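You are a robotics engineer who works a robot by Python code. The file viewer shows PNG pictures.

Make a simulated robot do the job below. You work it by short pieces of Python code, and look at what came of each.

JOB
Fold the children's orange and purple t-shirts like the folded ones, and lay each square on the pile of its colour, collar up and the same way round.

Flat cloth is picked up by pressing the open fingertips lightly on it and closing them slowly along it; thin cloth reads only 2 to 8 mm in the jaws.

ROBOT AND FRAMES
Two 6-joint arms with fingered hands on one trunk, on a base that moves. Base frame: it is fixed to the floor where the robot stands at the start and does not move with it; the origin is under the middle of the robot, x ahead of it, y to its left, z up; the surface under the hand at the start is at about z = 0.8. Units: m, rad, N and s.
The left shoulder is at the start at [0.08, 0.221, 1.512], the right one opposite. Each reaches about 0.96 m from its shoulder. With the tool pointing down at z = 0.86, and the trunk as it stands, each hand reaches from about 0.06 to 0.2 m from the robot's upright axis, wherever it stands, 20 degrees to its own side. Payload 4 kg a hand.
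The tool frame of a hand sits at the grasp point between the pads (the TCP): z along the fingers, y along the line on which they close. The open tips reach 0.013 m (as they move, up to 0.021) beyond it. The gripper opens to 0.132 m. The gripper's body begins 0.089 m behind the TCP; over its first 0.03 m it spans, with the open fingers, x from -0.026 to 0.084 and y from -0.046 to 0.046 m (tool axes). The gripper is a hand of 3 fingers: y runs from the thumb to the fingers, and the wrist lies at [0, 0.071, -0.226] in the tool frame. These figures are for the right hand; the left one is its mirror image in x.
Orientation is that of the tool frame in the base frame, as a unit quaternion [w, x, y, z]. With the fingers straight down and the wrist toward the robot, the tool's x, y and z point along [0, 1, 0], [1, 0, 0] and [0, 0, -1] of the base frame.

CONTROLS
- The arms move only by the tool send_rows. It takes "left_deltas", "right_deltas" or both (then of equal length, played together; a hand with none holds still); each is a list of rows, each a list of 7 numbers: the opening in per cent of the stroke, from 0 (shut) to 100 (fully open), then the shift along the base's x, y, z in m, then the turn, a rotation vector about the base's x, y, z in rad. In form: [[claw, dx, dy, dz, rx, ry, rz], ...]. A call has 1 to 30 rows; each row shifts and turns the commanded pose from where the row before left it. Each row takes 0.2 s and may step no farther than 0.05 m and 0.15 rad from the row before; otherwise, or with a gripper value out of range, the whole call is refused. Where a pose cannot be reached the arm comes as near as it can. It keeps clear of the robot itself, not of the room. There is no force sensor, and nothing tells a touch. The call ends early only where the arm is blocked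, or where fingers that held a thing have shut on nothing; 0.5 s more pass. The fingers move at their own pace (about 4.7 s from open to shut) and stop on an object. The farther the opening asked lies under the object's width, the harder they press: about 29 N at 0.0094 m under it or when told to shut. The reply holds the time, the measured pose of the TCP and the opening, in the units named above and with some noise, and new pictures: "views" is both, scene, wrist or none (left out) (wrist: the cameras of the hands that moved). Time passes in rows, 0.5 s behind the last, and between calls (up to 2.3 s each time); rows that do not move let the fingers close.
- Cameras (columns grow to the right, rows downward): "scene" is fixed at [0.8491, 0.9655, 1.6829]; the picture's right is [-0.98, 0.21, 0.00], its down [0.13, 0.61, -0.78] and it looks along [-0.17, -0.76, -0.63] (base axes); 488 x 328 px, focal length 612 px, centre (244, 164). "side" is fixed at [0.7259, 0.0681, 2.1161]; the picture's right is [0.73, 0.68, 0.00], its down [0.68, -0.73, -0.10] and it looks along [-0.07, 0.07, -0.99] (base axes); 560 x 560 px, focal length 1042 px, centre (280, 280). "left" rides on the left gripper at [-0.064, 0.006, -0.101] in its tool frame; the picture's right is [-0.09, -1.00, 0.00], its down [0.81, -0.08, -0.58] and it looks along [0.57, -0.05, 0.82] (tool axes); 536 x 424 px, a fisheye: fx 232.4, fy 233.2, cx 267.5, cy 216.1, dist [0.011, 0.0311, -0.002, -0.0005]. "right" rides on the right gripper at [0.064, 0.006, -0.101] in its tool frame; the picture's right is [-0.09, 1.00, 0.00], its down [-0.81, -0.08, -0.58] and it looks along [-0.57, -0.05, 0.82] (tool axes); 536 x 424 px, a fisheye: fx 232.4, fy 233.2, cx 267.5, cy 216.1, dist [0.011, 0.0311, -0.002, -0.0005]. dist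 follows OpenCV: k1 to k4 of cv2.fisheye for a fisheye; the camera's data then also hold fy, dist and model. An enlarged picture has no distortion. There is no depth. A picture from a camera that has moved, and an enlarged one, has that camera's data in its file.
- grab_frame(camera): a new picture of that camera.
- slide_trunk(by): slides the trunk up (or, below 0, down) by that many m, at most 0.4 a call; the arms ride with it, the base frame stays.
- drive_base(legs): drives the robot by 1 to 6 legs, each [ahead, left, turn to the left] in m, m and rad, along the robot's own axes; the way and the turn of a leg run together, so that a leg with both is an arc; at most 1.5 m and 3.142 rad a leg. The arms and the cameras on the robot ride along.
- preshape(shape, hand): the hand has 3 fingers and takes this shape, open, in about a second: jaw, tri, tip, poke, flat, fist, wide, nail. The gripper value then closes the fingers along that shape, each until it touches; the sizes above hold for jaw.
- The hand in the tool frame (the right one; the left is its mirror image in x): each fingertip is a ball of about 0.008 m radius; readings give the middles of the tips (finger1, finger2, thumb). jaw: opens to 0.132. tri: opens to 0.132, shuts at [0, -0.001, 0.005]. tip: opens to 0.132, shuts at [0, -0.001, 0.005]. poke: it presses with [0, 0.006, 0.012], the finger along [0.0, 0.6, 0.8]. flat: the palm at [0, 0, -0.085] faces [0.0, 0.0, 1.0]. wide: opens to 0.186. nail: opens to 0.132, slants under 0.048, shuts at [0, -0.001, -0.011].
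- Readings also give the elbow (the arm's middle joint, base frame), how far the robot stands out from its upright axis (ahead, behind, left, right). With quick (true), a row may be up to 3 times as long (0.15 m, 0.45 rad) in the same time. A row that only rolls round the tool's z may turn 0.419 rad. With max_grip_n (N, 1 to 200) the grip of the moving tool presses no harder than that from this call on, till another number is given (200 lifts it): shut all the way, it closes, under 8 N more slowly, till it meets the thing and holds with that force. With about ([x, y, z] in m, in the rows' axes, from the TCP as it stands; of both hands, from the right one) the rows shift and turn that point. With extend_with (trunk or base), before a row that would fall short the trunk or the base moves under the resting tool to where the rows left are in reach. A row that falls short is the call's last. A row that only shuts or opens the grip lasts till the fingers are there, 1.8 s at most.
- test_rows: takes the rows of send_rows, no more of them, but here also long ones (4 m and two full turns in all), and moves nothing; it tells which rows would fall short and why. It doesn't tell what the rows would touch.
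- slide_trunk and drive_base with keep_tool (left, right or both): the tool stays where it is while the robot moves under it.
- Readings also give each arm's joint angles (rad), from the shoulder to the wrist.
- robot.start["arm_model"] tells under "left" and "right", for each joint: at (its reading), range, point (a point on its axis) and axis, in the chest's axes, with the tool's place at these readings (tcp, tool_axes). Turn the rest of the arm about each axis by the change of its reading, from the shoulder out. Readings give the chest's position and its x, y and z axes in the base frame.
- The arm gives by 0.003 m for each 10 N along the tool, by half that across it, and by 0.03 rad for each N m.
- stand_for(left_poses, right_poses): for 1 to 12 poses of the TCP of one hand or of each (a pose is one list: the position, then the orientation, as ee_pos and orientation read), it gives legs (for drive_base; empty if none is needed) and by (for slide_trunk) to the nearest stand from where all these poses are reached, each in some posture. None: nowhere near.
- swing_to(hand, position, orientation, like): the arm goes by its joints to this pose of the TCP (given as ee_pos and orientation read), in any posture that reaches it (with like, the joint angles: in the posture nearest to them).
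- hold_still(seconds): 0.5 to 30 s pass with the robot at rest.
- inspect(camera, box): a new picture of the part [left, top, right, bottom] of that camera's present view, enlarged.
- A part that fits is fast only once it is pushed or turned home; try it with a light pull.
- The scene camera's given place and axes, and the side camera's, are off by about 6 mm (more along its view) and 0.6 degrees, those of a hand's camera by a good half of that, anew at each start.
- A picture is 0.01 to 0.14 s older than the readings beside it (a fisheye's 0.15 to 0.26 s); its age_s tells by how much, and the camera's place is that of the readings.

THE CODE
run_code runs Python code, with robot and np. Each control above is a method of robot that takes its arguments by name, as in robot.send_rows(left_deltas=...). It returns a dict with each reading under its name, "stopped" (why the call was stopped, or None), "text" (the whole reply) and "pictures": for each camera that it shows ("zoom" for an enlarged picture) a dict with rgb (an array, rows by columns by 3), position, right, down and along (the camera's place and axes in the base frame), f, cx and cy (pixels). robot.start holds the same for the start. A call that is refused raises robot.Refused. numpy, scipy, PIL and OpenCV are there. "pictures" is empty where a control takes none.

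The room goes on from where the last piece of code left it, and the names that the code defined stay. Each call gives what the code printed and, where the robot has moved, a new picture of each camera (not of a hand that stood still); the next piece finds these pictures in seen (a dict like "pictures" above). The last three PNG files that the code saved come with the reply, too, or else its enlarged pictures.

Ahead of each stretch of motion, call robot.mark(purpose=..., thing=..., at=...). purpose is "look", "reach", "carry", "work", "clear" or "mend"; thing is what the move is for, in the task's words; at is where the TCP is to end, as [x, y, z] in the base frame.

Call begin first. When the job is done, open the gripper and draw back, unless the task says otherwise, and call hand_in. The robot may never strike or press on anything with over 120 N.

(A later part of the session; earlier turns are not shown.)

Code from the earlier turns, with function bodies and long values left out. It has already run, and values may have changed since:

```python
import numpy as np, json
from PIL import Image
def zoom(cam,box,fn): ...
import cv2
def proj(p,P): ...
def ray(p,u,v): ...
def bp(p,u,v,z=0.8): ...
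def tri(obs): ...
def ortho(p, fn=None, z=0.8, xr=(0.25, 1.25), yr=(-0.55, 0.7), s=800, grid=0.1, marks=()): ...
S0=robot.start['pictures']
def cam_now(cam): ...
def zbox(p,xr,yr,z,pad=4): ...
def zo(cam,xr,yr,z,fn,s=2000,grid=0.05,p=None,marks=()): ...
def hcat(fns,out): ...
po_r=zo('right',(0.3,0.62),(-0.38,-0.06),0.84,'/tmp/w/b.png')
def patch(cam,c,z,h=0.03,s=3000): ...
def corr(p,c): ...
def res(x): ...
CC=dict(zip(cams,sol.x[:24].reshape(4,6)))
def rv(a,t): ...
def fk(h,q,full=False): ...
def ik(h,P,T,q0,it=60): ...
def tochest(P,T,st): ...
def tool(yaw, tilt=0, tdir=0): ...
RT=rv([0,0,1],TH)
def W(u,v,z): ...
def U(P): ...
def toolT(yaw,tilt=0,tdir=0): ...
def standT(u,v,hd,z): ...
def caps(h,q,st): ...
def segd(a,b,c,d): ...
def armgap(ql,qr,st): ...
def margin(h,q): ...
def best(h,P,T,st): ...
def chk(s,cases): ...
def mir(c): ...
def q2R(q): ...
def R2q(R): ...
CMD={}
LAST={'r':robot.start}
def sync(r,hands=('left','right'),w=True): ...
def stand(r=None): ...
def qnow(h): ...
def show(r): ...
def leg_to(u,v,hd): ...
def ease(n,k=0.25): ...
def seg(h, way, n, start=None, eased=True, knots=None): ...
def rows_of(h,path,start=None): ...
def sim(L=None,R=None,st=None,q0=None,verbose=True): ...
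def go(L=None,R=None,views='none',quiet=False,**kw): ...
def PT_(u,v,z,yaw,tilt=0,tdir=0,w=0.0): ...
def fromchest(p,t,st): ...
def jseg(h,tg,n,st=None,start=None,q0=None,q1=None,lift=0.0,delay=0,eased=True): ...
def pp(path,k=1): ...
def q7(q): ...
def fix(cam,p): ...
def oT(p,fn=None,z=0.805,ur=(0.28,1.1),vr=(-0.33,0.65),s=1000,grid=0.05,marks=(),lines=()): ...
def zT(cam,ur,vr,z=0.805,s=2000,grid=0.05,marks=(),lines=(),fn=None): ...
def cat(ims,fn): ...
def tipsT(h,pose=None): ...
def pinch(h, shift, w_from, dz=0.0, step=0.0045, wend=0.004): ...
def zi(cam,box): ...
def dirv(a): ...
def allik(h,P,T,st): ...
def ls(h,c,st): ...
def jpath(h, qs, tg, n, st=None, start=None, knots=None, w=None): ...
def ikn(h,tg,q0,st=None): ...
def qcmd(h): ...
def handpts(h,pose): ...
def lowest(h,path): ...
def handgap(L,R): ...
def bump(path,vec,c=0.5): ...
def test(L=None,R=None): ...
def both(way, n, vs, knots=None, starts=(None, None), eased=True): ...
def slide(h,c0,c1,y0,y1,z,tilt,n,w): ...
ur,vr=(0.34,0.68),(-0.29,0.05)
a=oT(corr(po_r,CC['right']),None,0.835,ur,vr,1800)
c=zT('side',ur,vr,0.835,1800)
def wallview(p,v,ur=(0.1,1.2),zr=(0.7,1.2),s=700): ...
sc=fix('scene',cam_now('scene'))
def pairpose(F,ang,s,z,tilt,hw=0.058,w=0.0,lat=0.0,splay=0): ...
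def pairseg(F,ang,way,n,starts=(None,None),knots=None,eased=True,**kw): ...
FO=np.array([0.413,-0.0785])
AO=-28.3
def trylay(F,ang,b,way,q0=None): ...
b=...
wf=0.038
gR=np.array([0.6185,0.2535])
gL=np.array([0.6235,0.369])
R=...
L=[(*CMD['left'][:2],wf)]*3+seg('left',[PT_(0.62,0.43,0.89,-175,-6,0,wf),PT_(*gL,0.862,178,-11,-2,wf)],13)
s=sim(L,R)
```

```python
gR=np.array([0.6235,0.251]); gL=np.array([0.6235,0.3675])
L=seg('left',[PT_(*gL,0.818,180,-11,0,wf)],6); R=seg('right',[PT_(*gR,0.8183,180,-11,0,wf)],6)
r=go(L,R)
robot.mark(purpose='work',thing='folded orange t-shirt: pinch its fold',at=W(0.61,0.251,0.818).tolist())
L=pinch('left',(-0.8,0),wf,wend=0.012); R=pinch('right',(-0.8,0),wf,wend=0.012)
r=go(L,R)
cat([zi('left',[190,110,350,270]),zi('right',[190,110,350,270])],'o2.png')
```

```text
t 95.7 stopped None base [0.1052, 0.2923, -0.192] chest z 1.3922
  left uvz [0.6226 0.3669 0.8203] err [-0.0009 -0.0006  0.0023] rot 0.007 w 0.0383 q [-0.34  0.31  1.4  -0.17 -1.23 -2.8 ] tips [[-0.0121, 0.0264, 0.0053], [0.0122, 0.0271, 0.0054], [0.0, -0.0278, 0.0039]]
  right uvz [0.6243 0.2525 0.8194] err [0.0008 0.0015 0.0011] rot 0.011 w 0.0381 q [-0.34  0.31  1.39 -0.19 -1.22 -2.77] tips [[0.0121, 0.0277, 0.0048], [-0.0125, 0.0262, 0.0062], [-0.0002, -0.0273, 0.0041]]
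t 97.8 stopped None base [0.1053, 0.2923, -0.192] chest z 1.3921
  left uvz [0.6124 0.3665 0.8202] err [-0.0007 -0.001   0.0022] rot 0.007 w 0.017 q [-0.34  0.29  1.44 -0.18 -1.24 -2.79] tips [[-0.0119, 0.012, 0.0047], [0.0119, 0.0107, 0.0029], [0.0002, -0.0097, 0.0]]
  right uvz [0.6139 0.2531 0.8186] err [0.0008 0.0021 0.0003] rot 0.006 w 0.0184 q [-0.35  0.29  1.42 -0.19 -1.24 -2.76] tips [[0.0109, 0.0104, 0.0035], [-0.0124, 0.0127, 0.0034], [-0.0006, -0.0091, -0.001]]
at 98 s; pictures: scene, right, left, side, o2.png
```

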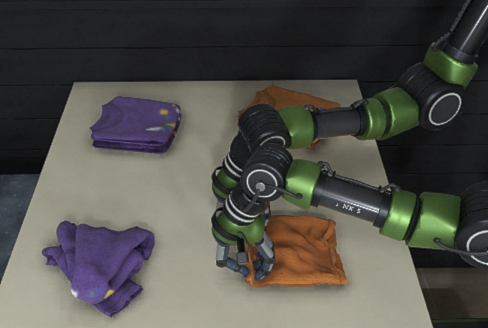

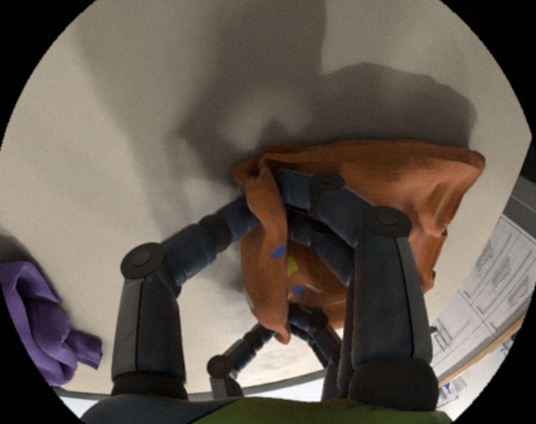

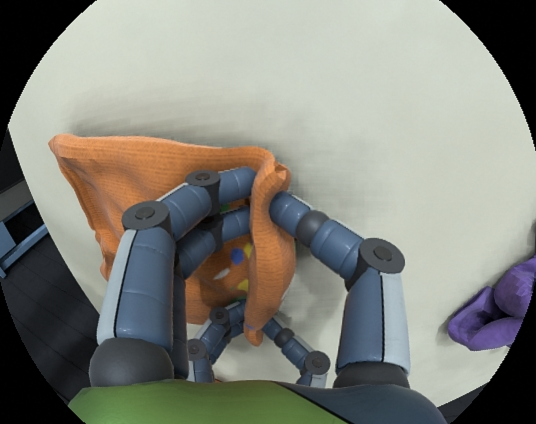

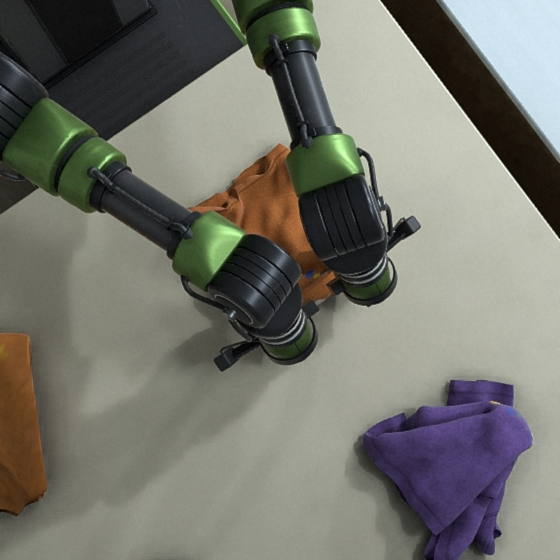

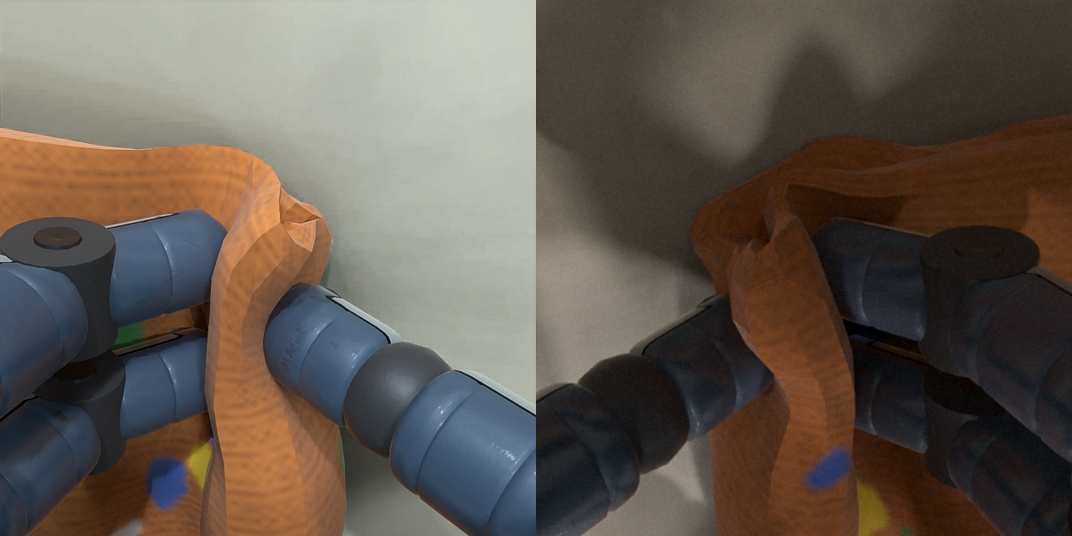

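```python
C0=np.array([0.0,0.3093])
L,R=pairseg(C0,0,[(0.595,0.875,-5),(0.585,0.97,8),(0.62,1.075,25)],16,hw=0.0585)
s=sim(L,R)
if s['ok'] and test(L,R):
    robot.mark(purpose='carry',thing='folded orange t-shirt',at=W(0.62,0.251,1.075).tolist())
    r=go(L,R)
    zi('scene',[170,90,370,290]).resize((976,656),Image.BICUBIC).save('o2.png')
```

```text
rows 16 step 0.021 turn 0.055 err {'left': np.float64(0.0001), 'right': np.float64(0.0001)} margin {'left': np.float64(0.18), 'right': np.float64(0.19)} jump {'left': np.float64(0.08), 'right': np.float64(0.08)} gap 0.020@0 low 0.899 q {'left': [-0.45, 0.18, 2.19, -0.42, -1.3, -2.82], 'right': [-0.45, 0.18, 2.19, -0.43, -1.3, -2.81]}
every row is in reach
t 101.5 stopped None base [0.1052, 0.2923, -0.192] chest z 1.392
  left uvz [0.6189 0.3674 1.0755] err [-0.0011 -0.0004  0.0005] rot 0.005 w 0.0146 q [-0.45  0.18  2.2  -0.42 -1.31 -2.82] tips [[-0.0122, 0.0109, 0.0036], [0.0122, 0.0103, 0.0028], [0.0004, -0.0091, 0.0004]]
  right uvz [0.621  0.2519 1.0741] err [ 0.001   0.0011 -0.0009] rot 0.010 w 0.0165 q [-0.47  0.18  2.19 -0.45 -1.31 -2.81] tips [[0.0122, 0.0103, 0.0029], [-0.0127, 0.0111, 0.0028], [-0.0006, -0.0102, 0.0005]]
at 102 s; pictures: scene, right, left, side, o2.png
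```

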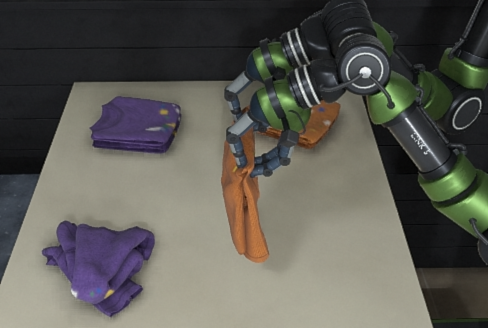

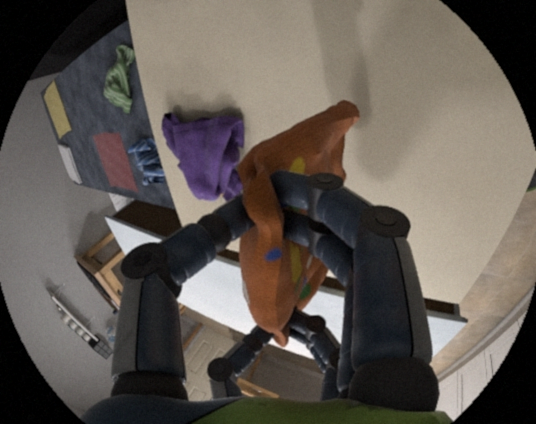

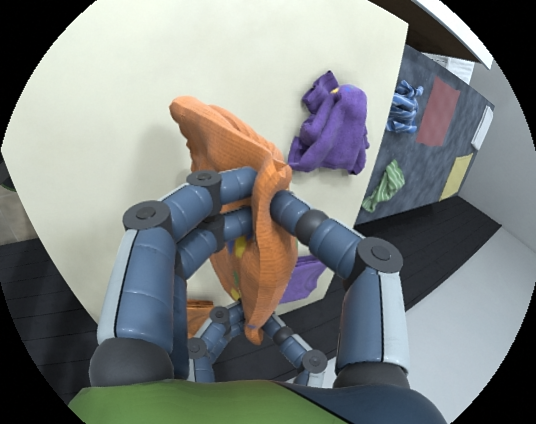

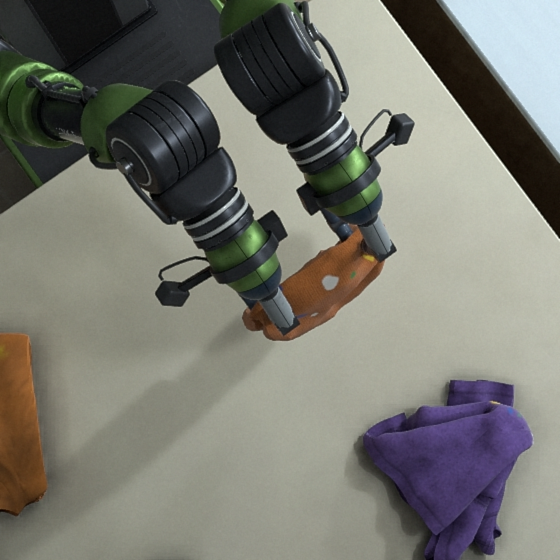

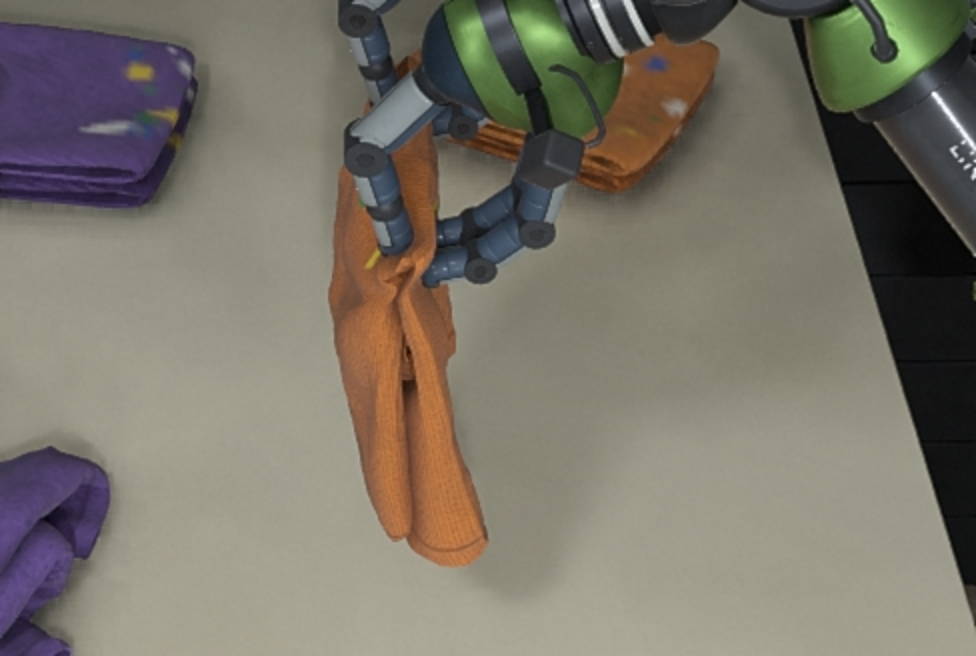

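```python
def bpv(p,u,v,vv):
    D=U(ray(p,u,v)); o=U(p['position']); return o+D*(vv-o[1])/D[1]
sc=fix('scene',seen['scene'])
for px in[(258,262),(247,258),(252,168)]: print(px,bpv(sc,*px,0.392))
b=FO-0.49*dirv(AO); leg=leg_to(b[0],b[1],AO); print(b,leg)
robot.mark(purpose='carry',thing='folded orange t-shirt to the orange pile',at=W(*(FO+0.085*dirv(AO)+0.0585*dirv(AO-90)),1.075).tolist())
r=robot.drive_base(legs=[leg]); sync(r); show(r); print(U([*r['robot x, y, heading'][:2],0]))
```

```text
(258, 262) [0.601  0.392  0.8746]
(247, 258) [0.6203 0.392  0.8853]
(252, 168) [0.6139 0.392  1.0875]
[-0.0184  0.1538] [-0.02555077748338138, -0.16616616184558033, -0.49915038378975457]
t 104.0 stopped None base [0.0123, 0.1513, -0.692] chest z 1.392
  left uvz [ 0.5171 -0.0692  1.0748] err [0. 0. 0.] rot 0.000 w 0.0143 q [-0.45  0.18  2.2  -0.42 -1.31 -2.82] tips [[-0.0122, 0.0109, 0.0036], [0.0122, 0.0103, 0.0028], [0.0004, -0.0091, 0.0004]]
  right uvz [ 0.4633 -0.1713  1.0739] err [0. 0. 0.] rot 0.000 w 0.0165 q [-0.47  0.18  2.19 -0.45 -1.31 -2.81] tips [[0.0122, 0.0103, 0.0029], [-0.0127, 0.0111, 0.0028], [-0.0006, -0.0102, 0.0005]]
[-0.0176  0.1508  0.    ]
at 104 s; pictures: scene, right, left, side
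```

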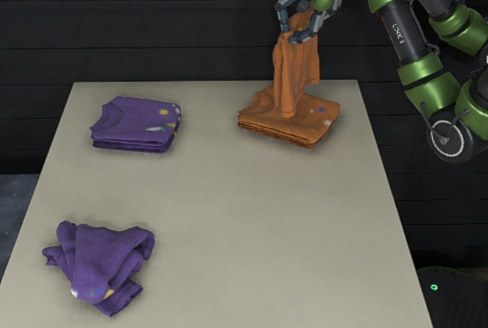

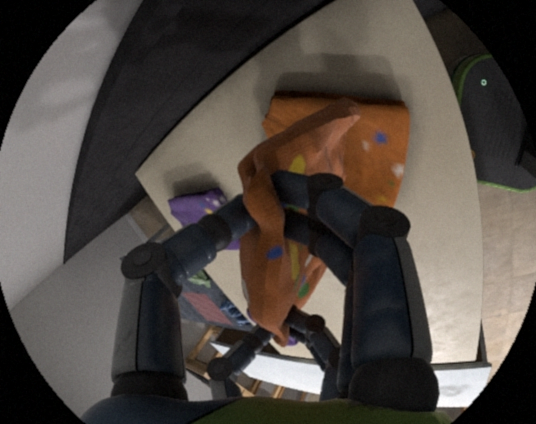

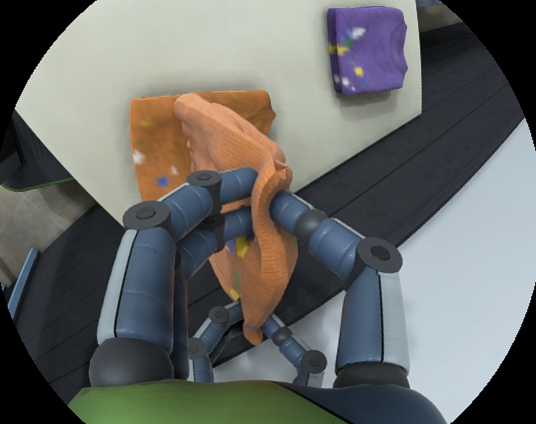

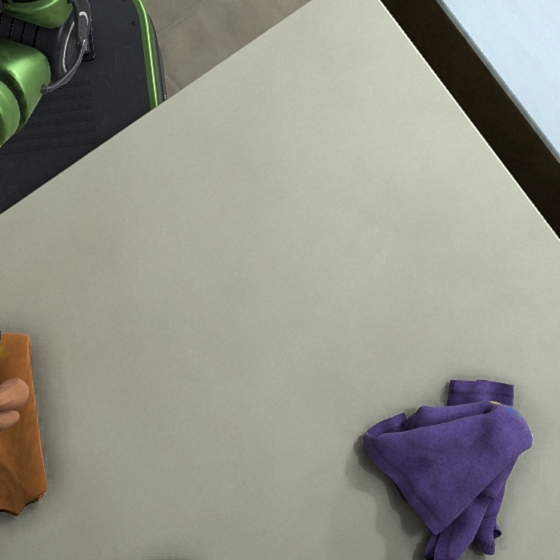

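```python
def rect(F,ang,Lh,Wd): 
    d=dirv(ang); l=dirv(ang+90); F=np.array(F); return [F+l*Wd/2,F+l*Wd/2+d*Lh,F-l*Wd/2+d*Lh,F-l*Wd/2,F+l*Wd/2]
r=robot.grab_frame(camera='left'); pl=r['pictures']['left']; pr=cam_now('right')
RO=rect(FO,AO,0.215,0.177)
cat([oT(pl,None,0.835,(0.34,0.68),(-0.29,0.05),1800,lines=[RO]),oT(pr,None,0.835,(0.34,0.68),(-0.29,0.05),1800,lines=[RO])],'o1.png')
PUR_side=fix('side',robot.inspect(camera='side',box=[350,365,550,560])['pictures']['zoom']); PUR_scene=fix('scene',robot.inspect(camera='scene',box=[30,210,170,325])['pictures']['zoom'])
cat([oT(PUR_side,None,0.82,(0.77,1.07),(0.18,0.48),2400),oT(PUR_scene,None,0.82,(0.77,1.07),(0.18,0.48),2400)],'o2.png')
Image.fromarray(np.vstack([np.hstack([wallview(p_,v,(0.3,1.0)) for p_ in(pl,pr,S0['right'])]) for v in(-0.32,-0.35)])).save('o3.png')
PL_purple=pl; PP_left=robot.inspect(camera='left',box=[315,0,425,105])['pictures']['zoom']
```

```text
at 107 s; pictures: o1.png, o2.png, o3.png
```

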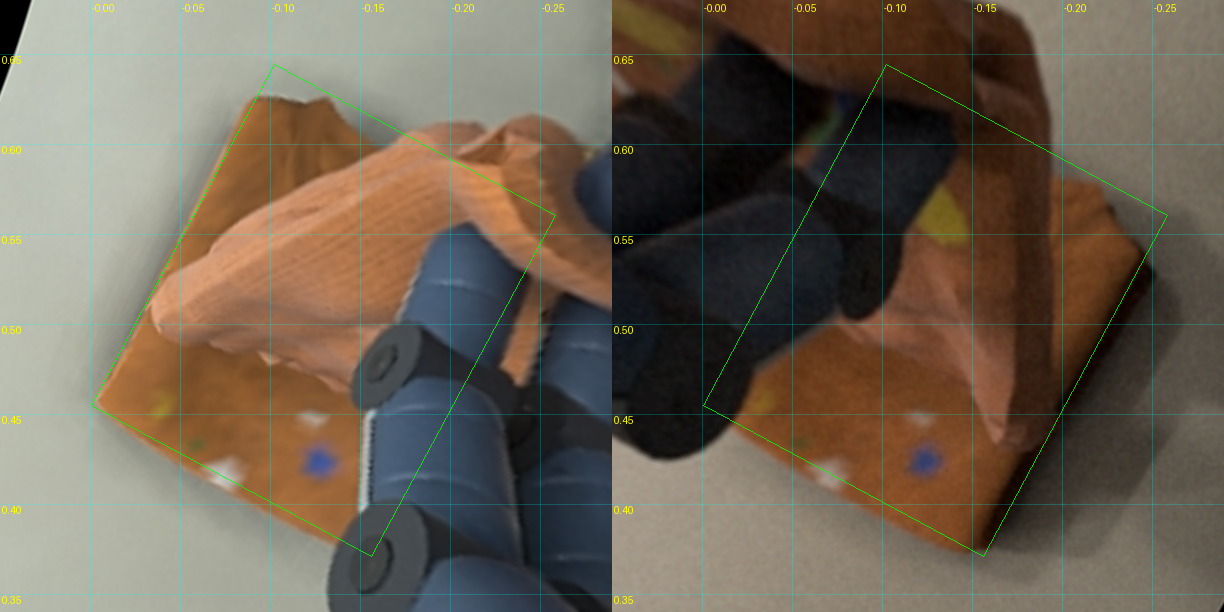

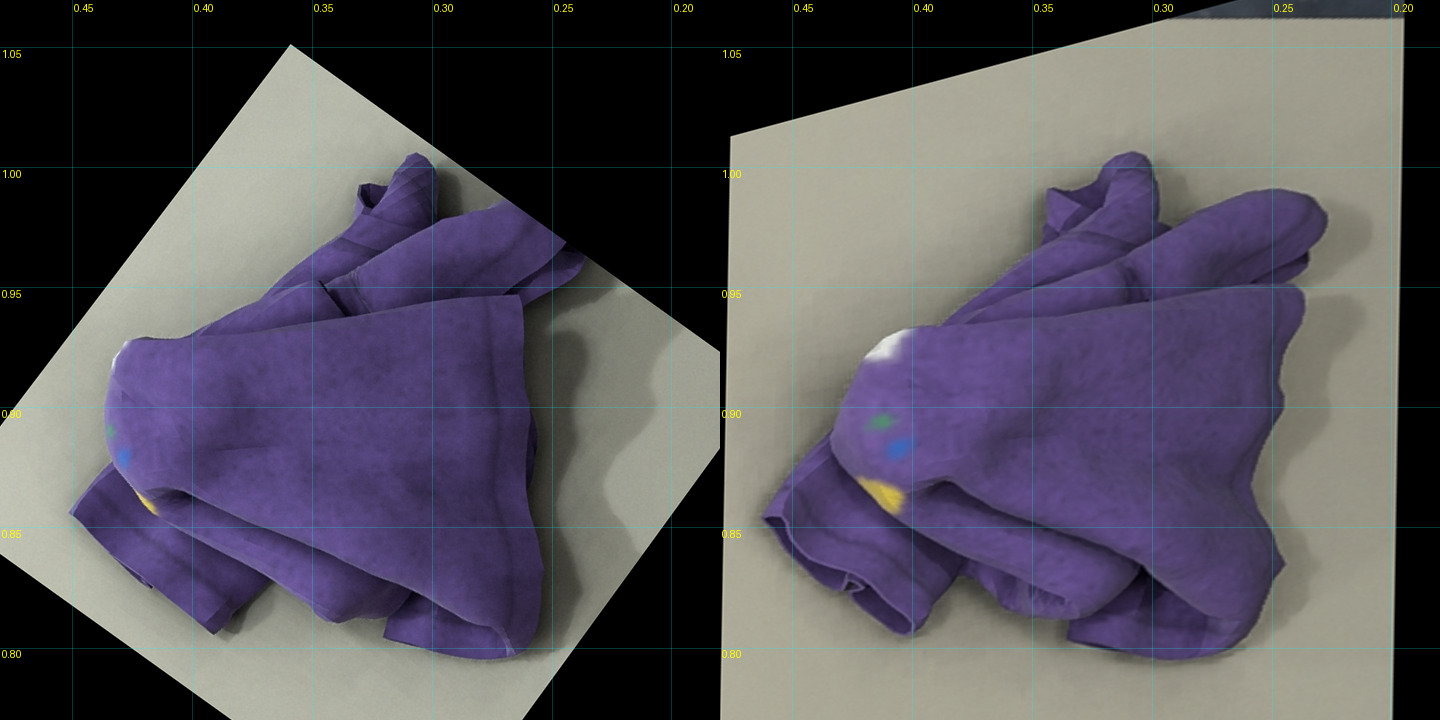

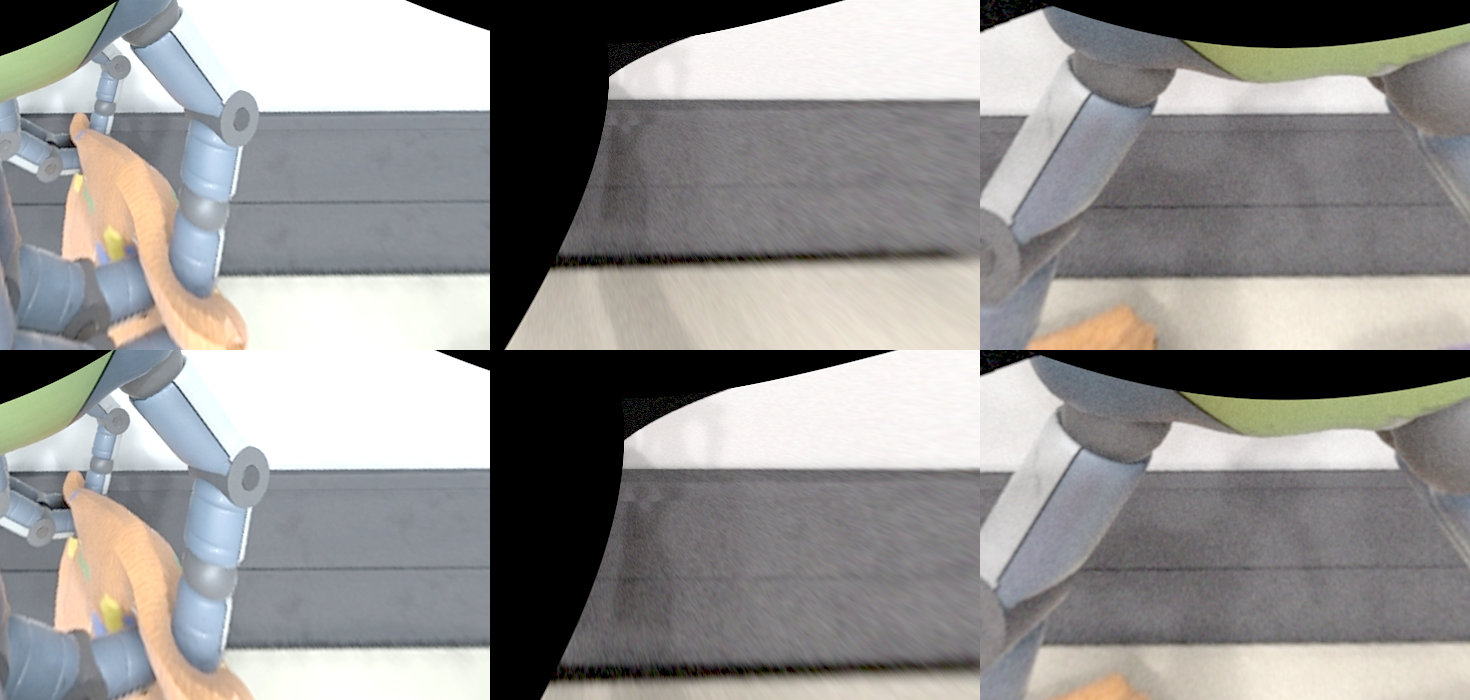

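```python
r=robot.hold_still(seconds=0.5) if False else LAST['r']
way=[(0.19,1.072,27),(0.262,1.05,28),(0.258,1.015,30),(0.205,1.003,34),(0.12,0.948,43),(0.055,0.895,52)]
L,R=pairseg(FO,AO,way,28,hw=0.0585,knots=[0,0.2,0.36,0.46,0.6,0.82,1])
s=sim(L,R); print(min(U(p)[1]-r_ for pose in R for p,r_ in handpts('right',pose)))
if s['ok'] and test(L,R):
    robot.mark(purpose='carry',thing='folded orange t-shirt onto the orange pile',at=R[-1][0].tolist())
    r=go(L,R)
    zi('scene',[215,50,375,160]).resize((976,656),Image.BICUBIC).save('o2.png')
    cat([oT(cam_now(h),None,0.85,(0.34,0.68),(-0.29,0.05),1800,lines=[RO]) for h in('left','right')],'o1.png')
```

```text
rows 28 step 0.027 turn 0.035 err {'left': np.float64(0.0002), 'right': np.float64(0.0002)} margin {'left': np.float64(0.16), 'right': np.float64(0.18)} jump {'left': np.float64(0.15), 'right': np.float64(0.15)} gap 0.017@0 low 0.924 q {'left': [-0.59, -0.24, 1.8, -1.65, -0.59, -1.5], 'right': [-0.6, -0.23, 1.79, -1.64, -0.6, -1.51]}
-0.3098505744142157
every row is in reach
t 112.8 stopped None base [0.0119, 0.151, -0.692] chest z 1.392
  left uvz [ 0.4868 -0.0562  0.8957] err [-0.0024 -0.0031  0.0007] rot 0.004 w 0.0143 q [-0.6  -0.25  1.81 -1.64 -0.6  -1.51] tips [[-0.0122, 0.0109, 0.0036], [0.0122, 0.0103, 0.0028], [0.0004, -0.0091, 0.0004]]
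  right uvz [ 0.4319 -0.1581  0.8953] err [-0.0018 -0.0021  0.0003] rot 0.001 w 0.0149 q [-0.61 -0.24  1.81 -1.65 -0.6  -1.5 ] tips [[0.0122, 0.0103, 0.0029], [-0.0127, 0.0111, 0.0028], [0.0004, -0.0097, 0.0008]]
at 114 s; pictures: scene, right, left, side, o2.png, o1.png
```

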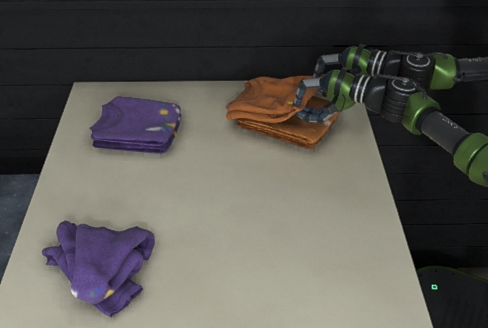

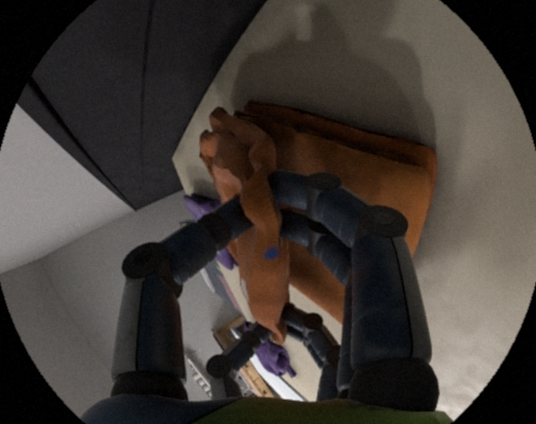

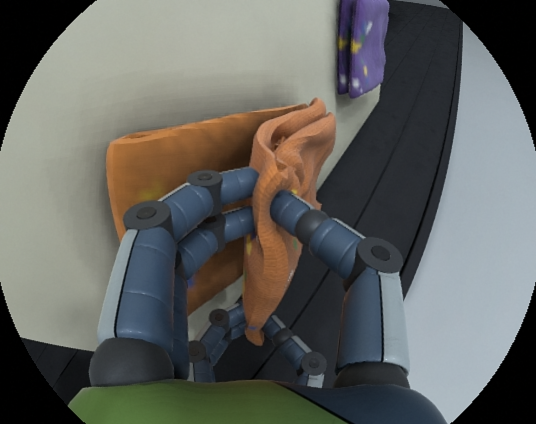

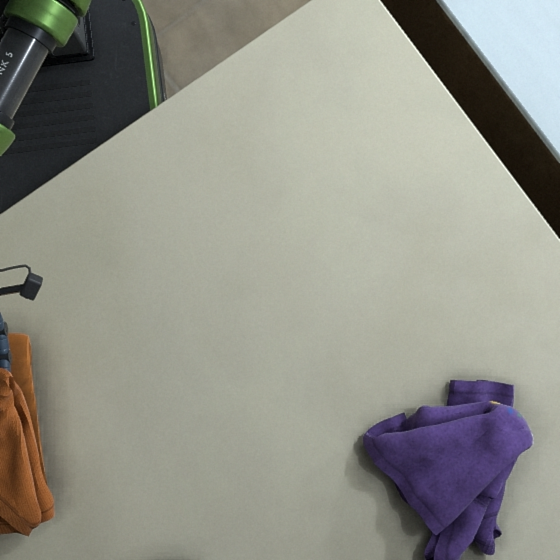

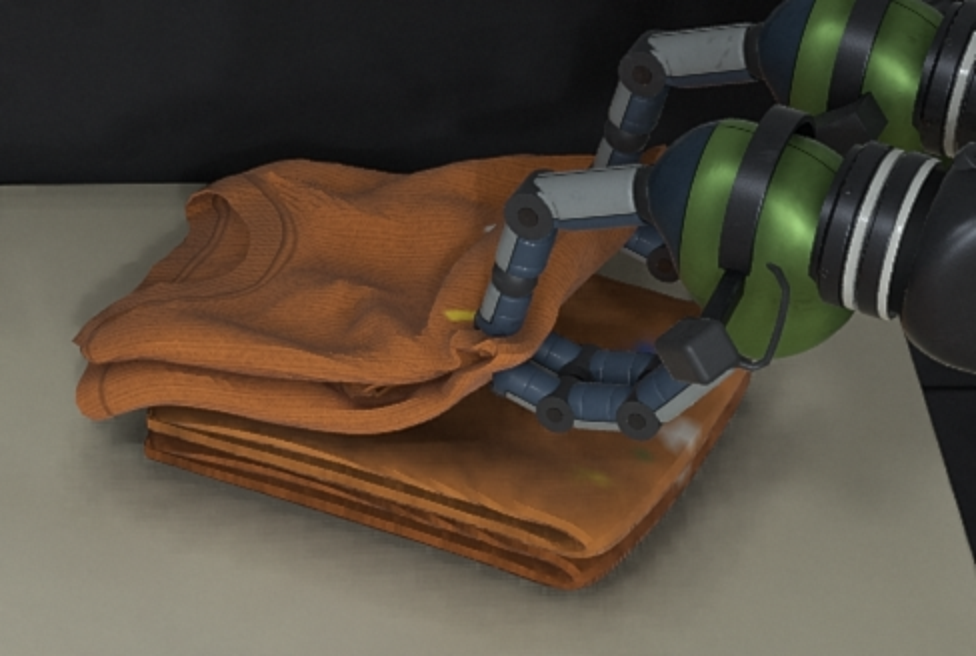

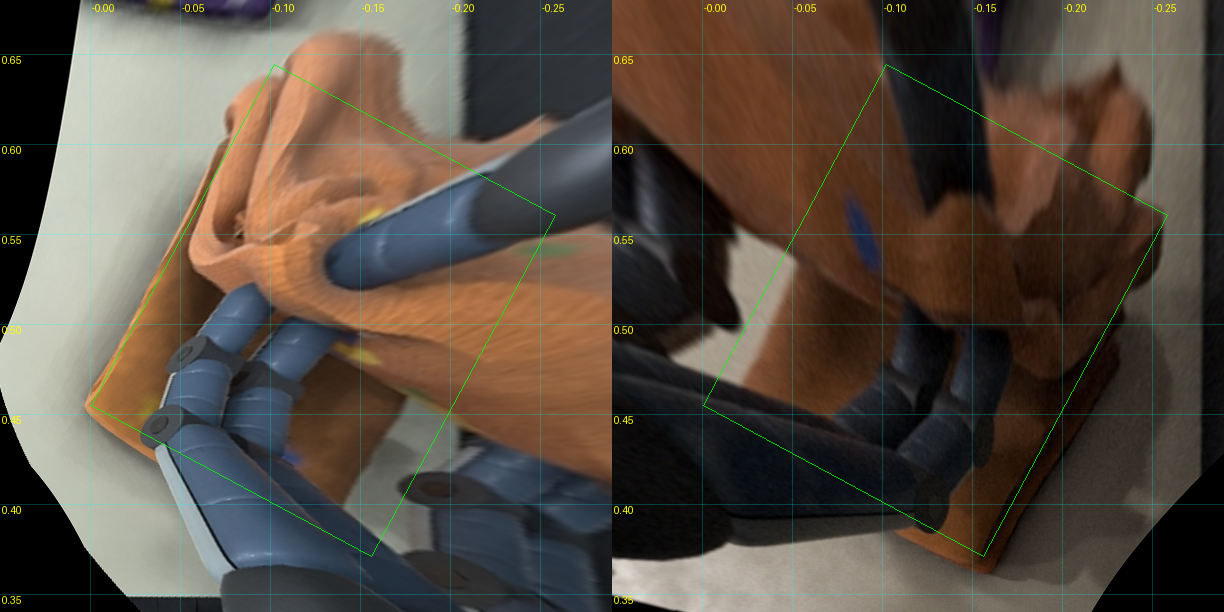

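```python
sync(LAST['r'])
cat([zT('side',(0.42,0.70),(-0.2,0.04),0.855,2200,lines=[RO]),zT('scene',(0.36,0.70),(-0.3,0.04),0.865,1800,lines=[RO])],'o1.png')
```

```text
at 116 s; pictures: o1.png
```

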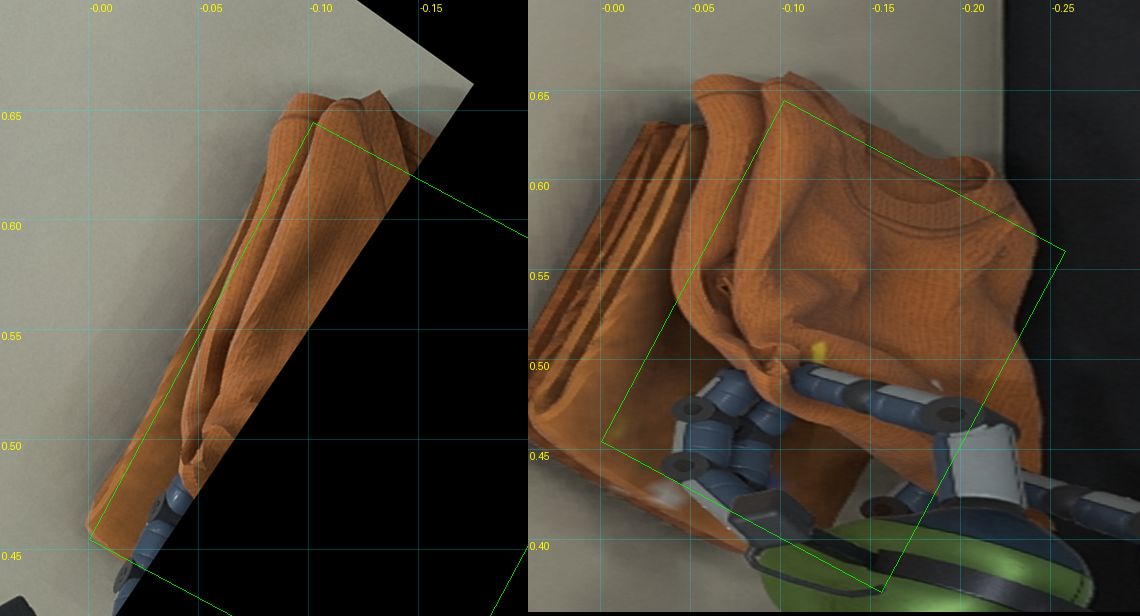

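```python
F2=FO+0.019*dirv(AO)-0.002*dirv(AO+90)
L,R=pairseg(F2,AO-3,[(0.012,0.877,55),(0.0,0.868,57)],7,hw=0.060)
s=sim(L,R)
if s['ok'] and test(L,R):
    robot.mark(purpose='carry',thing='folded orange t-shirt onto the orange pile',at=R[-1][0].tolist())
    r=go(L,R)
    zi('scene',[215,50,375,160]).resize((976,656),Image.BICUBIC).save('o2.png')
    cat([zT('side',(0.42,0.70),(-0.2,0.04),0.855,2200,lines=[RO]),zT('scene',(0.36,0.70),(-0.3,0.04),0.865,1800,lines=[RO])],'o1.png')
```

```text
rows 7 step 0.008 turn 0.020 err {'left': np.float64(0.0001), 'right': np.float64(0.0001)} margin {'left': np.float64(0.77), 'right': np.float64(0.77)} jump {'left': np.float64(0.07), 'right': np.float64(0.05)} gap 0.021@0 low 0.884 q {'left': [-0.63, -0.32, 1.73, -2.01, -0.65, -1.12], 'right': [-0.73, -0.29, 1.7, -1.89, -0.83, -1.24]}
every row is in reach
t 117.3 stopped None base [0.0119, 0.151, -0.692] chest z 1.3921
  left uvz [ 0.4596 -0.0374  0.8685] err [-0.0003  0.0006  0.0005] rot 0.003 w 0.014 q [-0.63 -0.33  1.74 -2.   -0.64 -1.13] tips [[-0.0121, 0.0097, 0.0033], [0.0122, 0.0103, 0.0028], [0.0001, -0.01, 0.0007]]
  right uvz [ 0.397  -0.1405  0.8679] err [-0.0006  0.     -0.0001] rot 0.005 w 0.0149 q [-0.74 -0.29  1.71 -1.88 -0.83 -1.24] tips [[0.0122, 0.0103, 0.0029], [-0.0127, 0.0111, 0.0028], [0.0004, -0.0097, 0.0008]]
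at 118 s; pictures: scene, right, left, side, o2.png, o1.png
```

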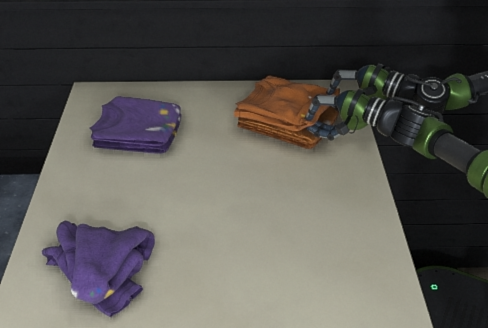

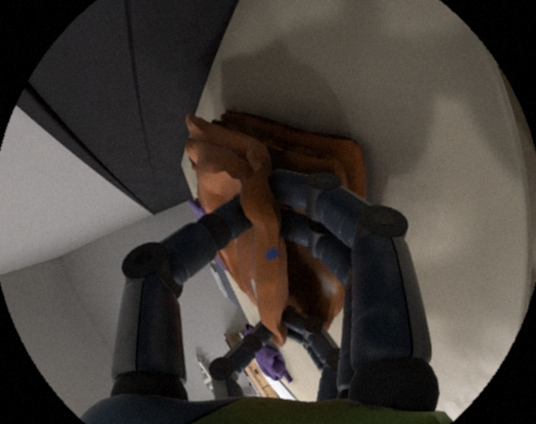

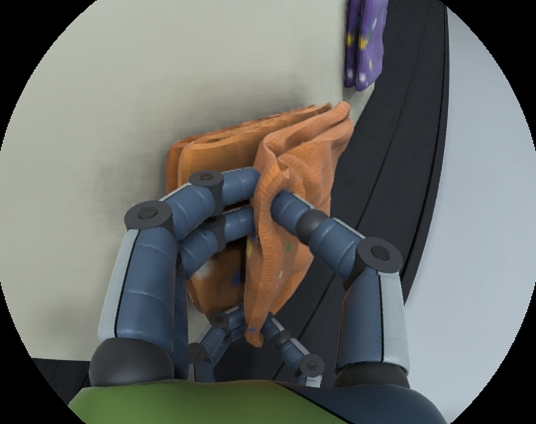

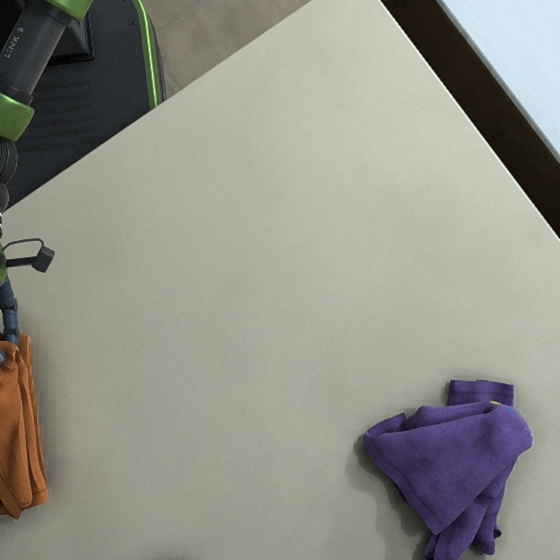

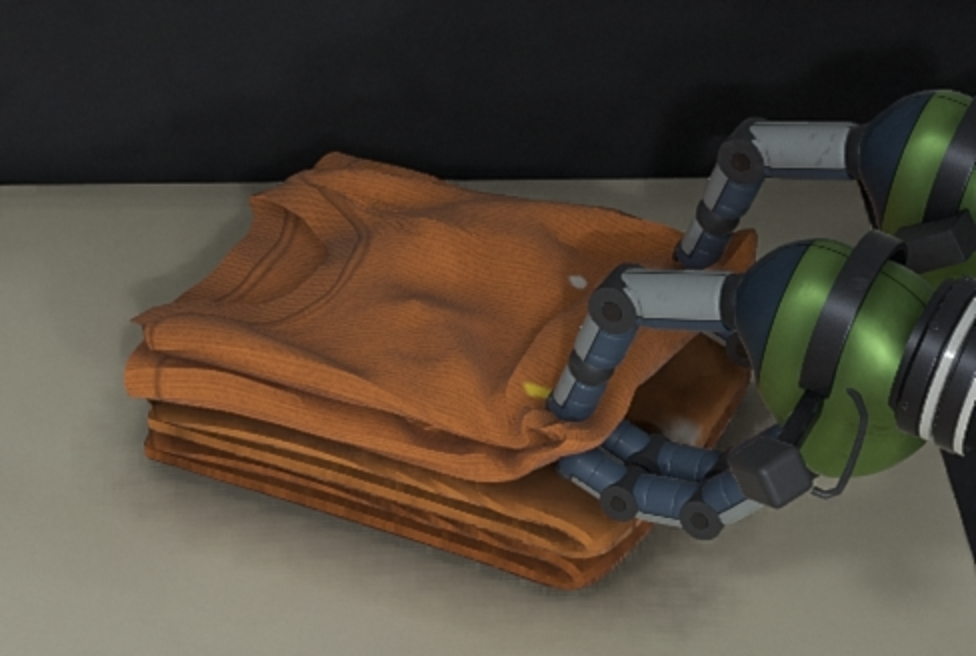

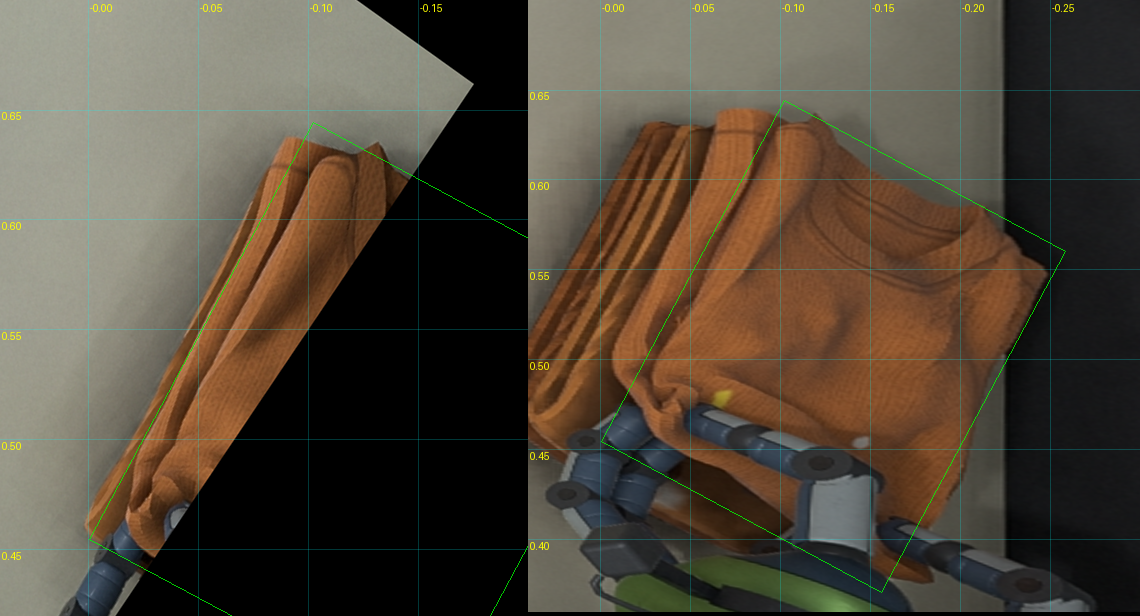

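```python
wo=0.04
L=[(*CMD['left'][:2],wo)]; R=[(*CMD['right'][:2],wo)]
a,b=pairseg(F2,AO-3,[(-0.004,0.876,57)],4,hw=0.060,w=wo,eased=False); L+=a; R+=b
a,b=pairseg(F2,AO-3,[(-0.03,0.873,57),(-0.06,0.875,55),(-0.075,0.93,40)],11,hw=0.060,w=wo,starts=(L[-1],R[-1]),knots=[0,0.35,0.62,1]); L+=a; R+=b
s=sim(L,R)
if s['ok'] and test(L,R):
    robot.mark(purpose='clear',thing='folded orange t-shirt',at=R[-1][0].tolist())
    r=go(L,R)
    zi('scene',[215,50,375,160]).resize((976,656),Image.BICUBIC).save('o2.png')
    cat([zT('side',(0.42,0.70),(-0.2,0.04),0.855,2200,lines=[RO]),zT('scene',(0.36,0.70),(-0.3,0.04),0.865,1800,lines=[RO])],'o1.png')
```

```text
rows 16 step 0.018 turn 0.077 err {'left': np.float64(0.0002), 'right': np.float64(0.0002)} margin {'left': np.float64(0.38), 'right': np.float64(0.41)} jump {'left': np.float64(0.22), 'right': np.float64(0.17)} gap 0.024@15 low 0.884 q {'left': [-0.75, -0.46, 2.19, -1.13, -0.78, -2.0], 'right': [-0.87, -0.4, 2.15, -1.23, -0.99, -1.92]}
every row is in reach
t 125.2 stopped None base [0.0119, 0.151, -0.692] chest z 1.392
  left uvz [0.3965 0.0016 0.9295] err [ 0.0006  0.0007 -0.0005] rot 0.003 w 0.0394 q [-0.75 -0.46  2.2  -1.14 -0.78 -1.99] tips [[-0.0114, 0.0276, 0.0062], [0.0113, 0.0278, 0.0052], [-0.0003, -0.0292, 0.0034]]
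  right uvz [ 0.3326 -0.1017  0.9295] err [-0.0009 -0.0001 -0.0005] rot 0.006 w 0.0405 q [-0.88 -0.41  2.16 -1.24 -0.99 -1.9 ] tips [[0.0115, 0.0281, 0.0051], [-0.0125, 0.0279, 0.0049], [-0.0002, -0.0292, 0.0028]]
at 125 s; pictures: scene, right, left, side, o2.png, o1.png
```

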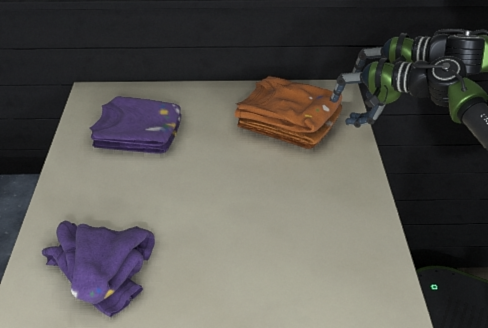

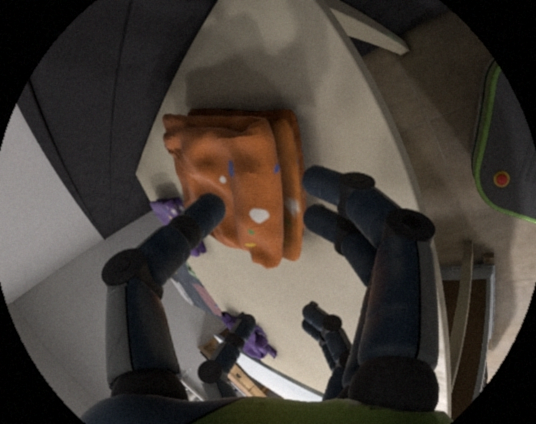

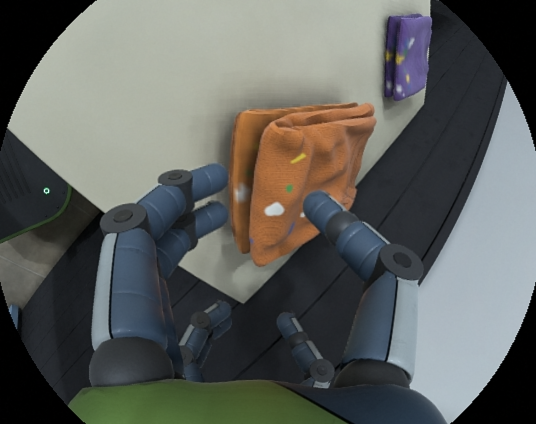

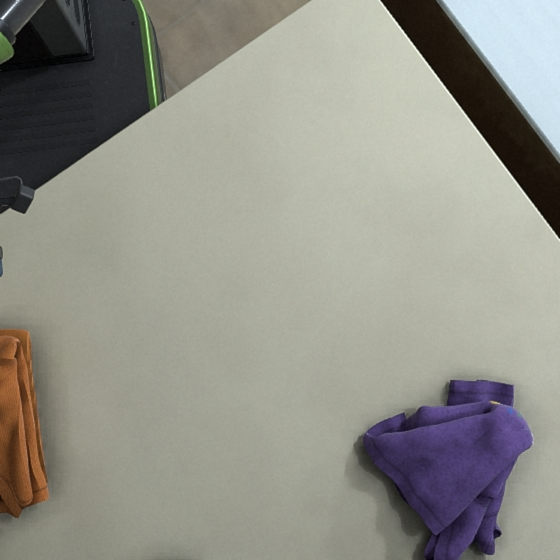

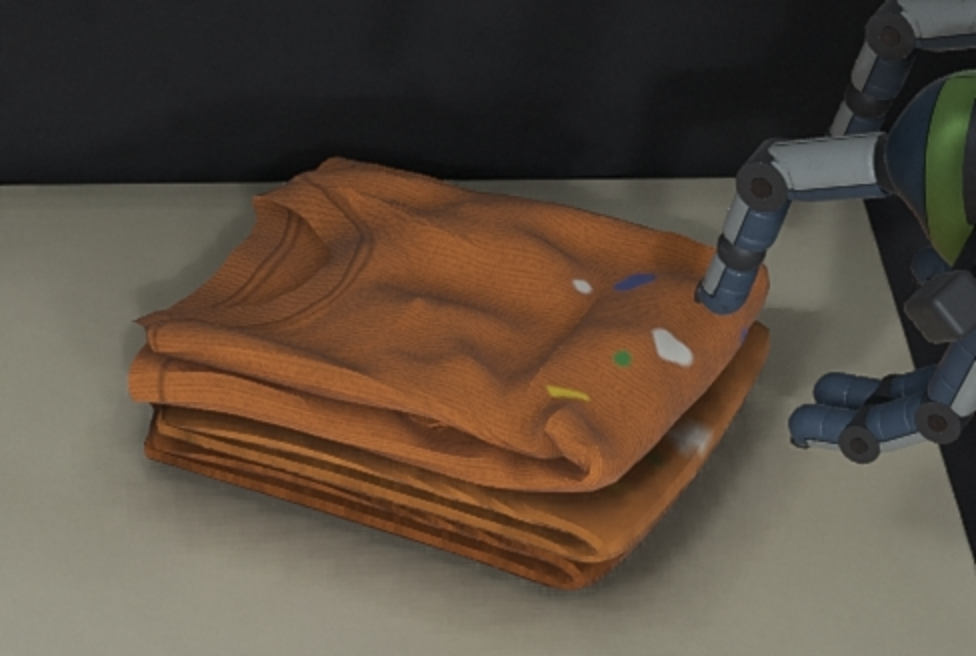

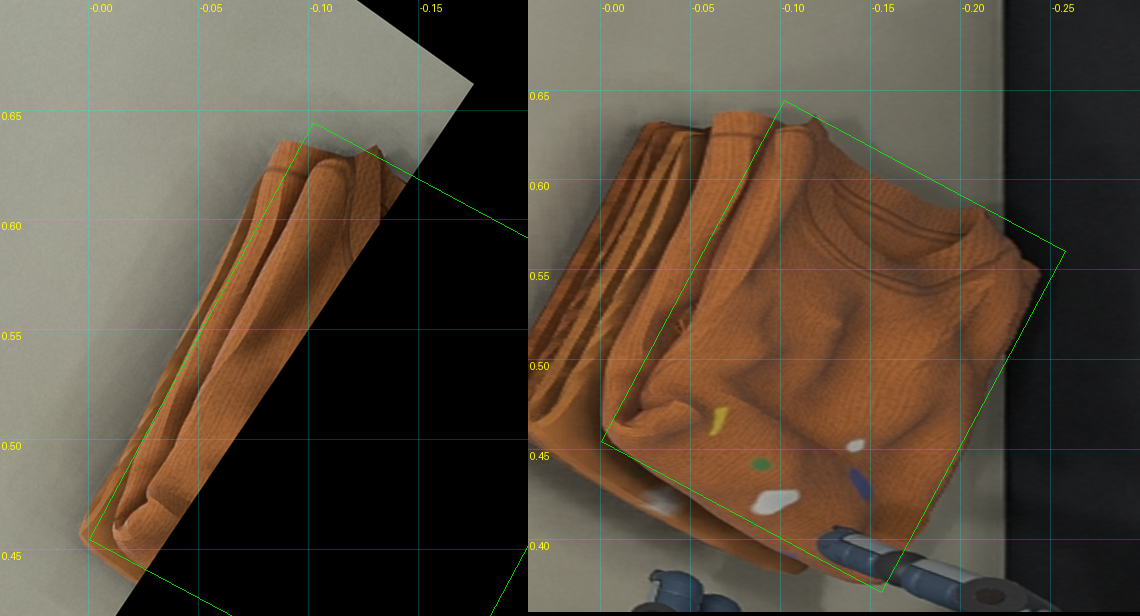

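```python
cat([zi('side',[400,470,520,560]).resize((800,800),Image.BICUBIC),zi('side',[355,370,475,490]).resize((800,800),Image.BICUBIC)],'o1.png')
def bright(I,g=0.7): return Image.fromarray((np.clip((np.asarray(I)/255.)**g*1.25,0,1)*255).astype(np.uint8))
bright(zi('scene',[35,212,165,322]).resize((1464,984),Image.BICUBIC)).save('o2.png')
bright(Image.fromarray(S0['left']['rgb'][0:160,140:300]).resize((800,800),Image.BICUBIC),0.9).save('o3.png')
```

```text
at 125 s; pictures: o1.png, o2.png, o3.png
```

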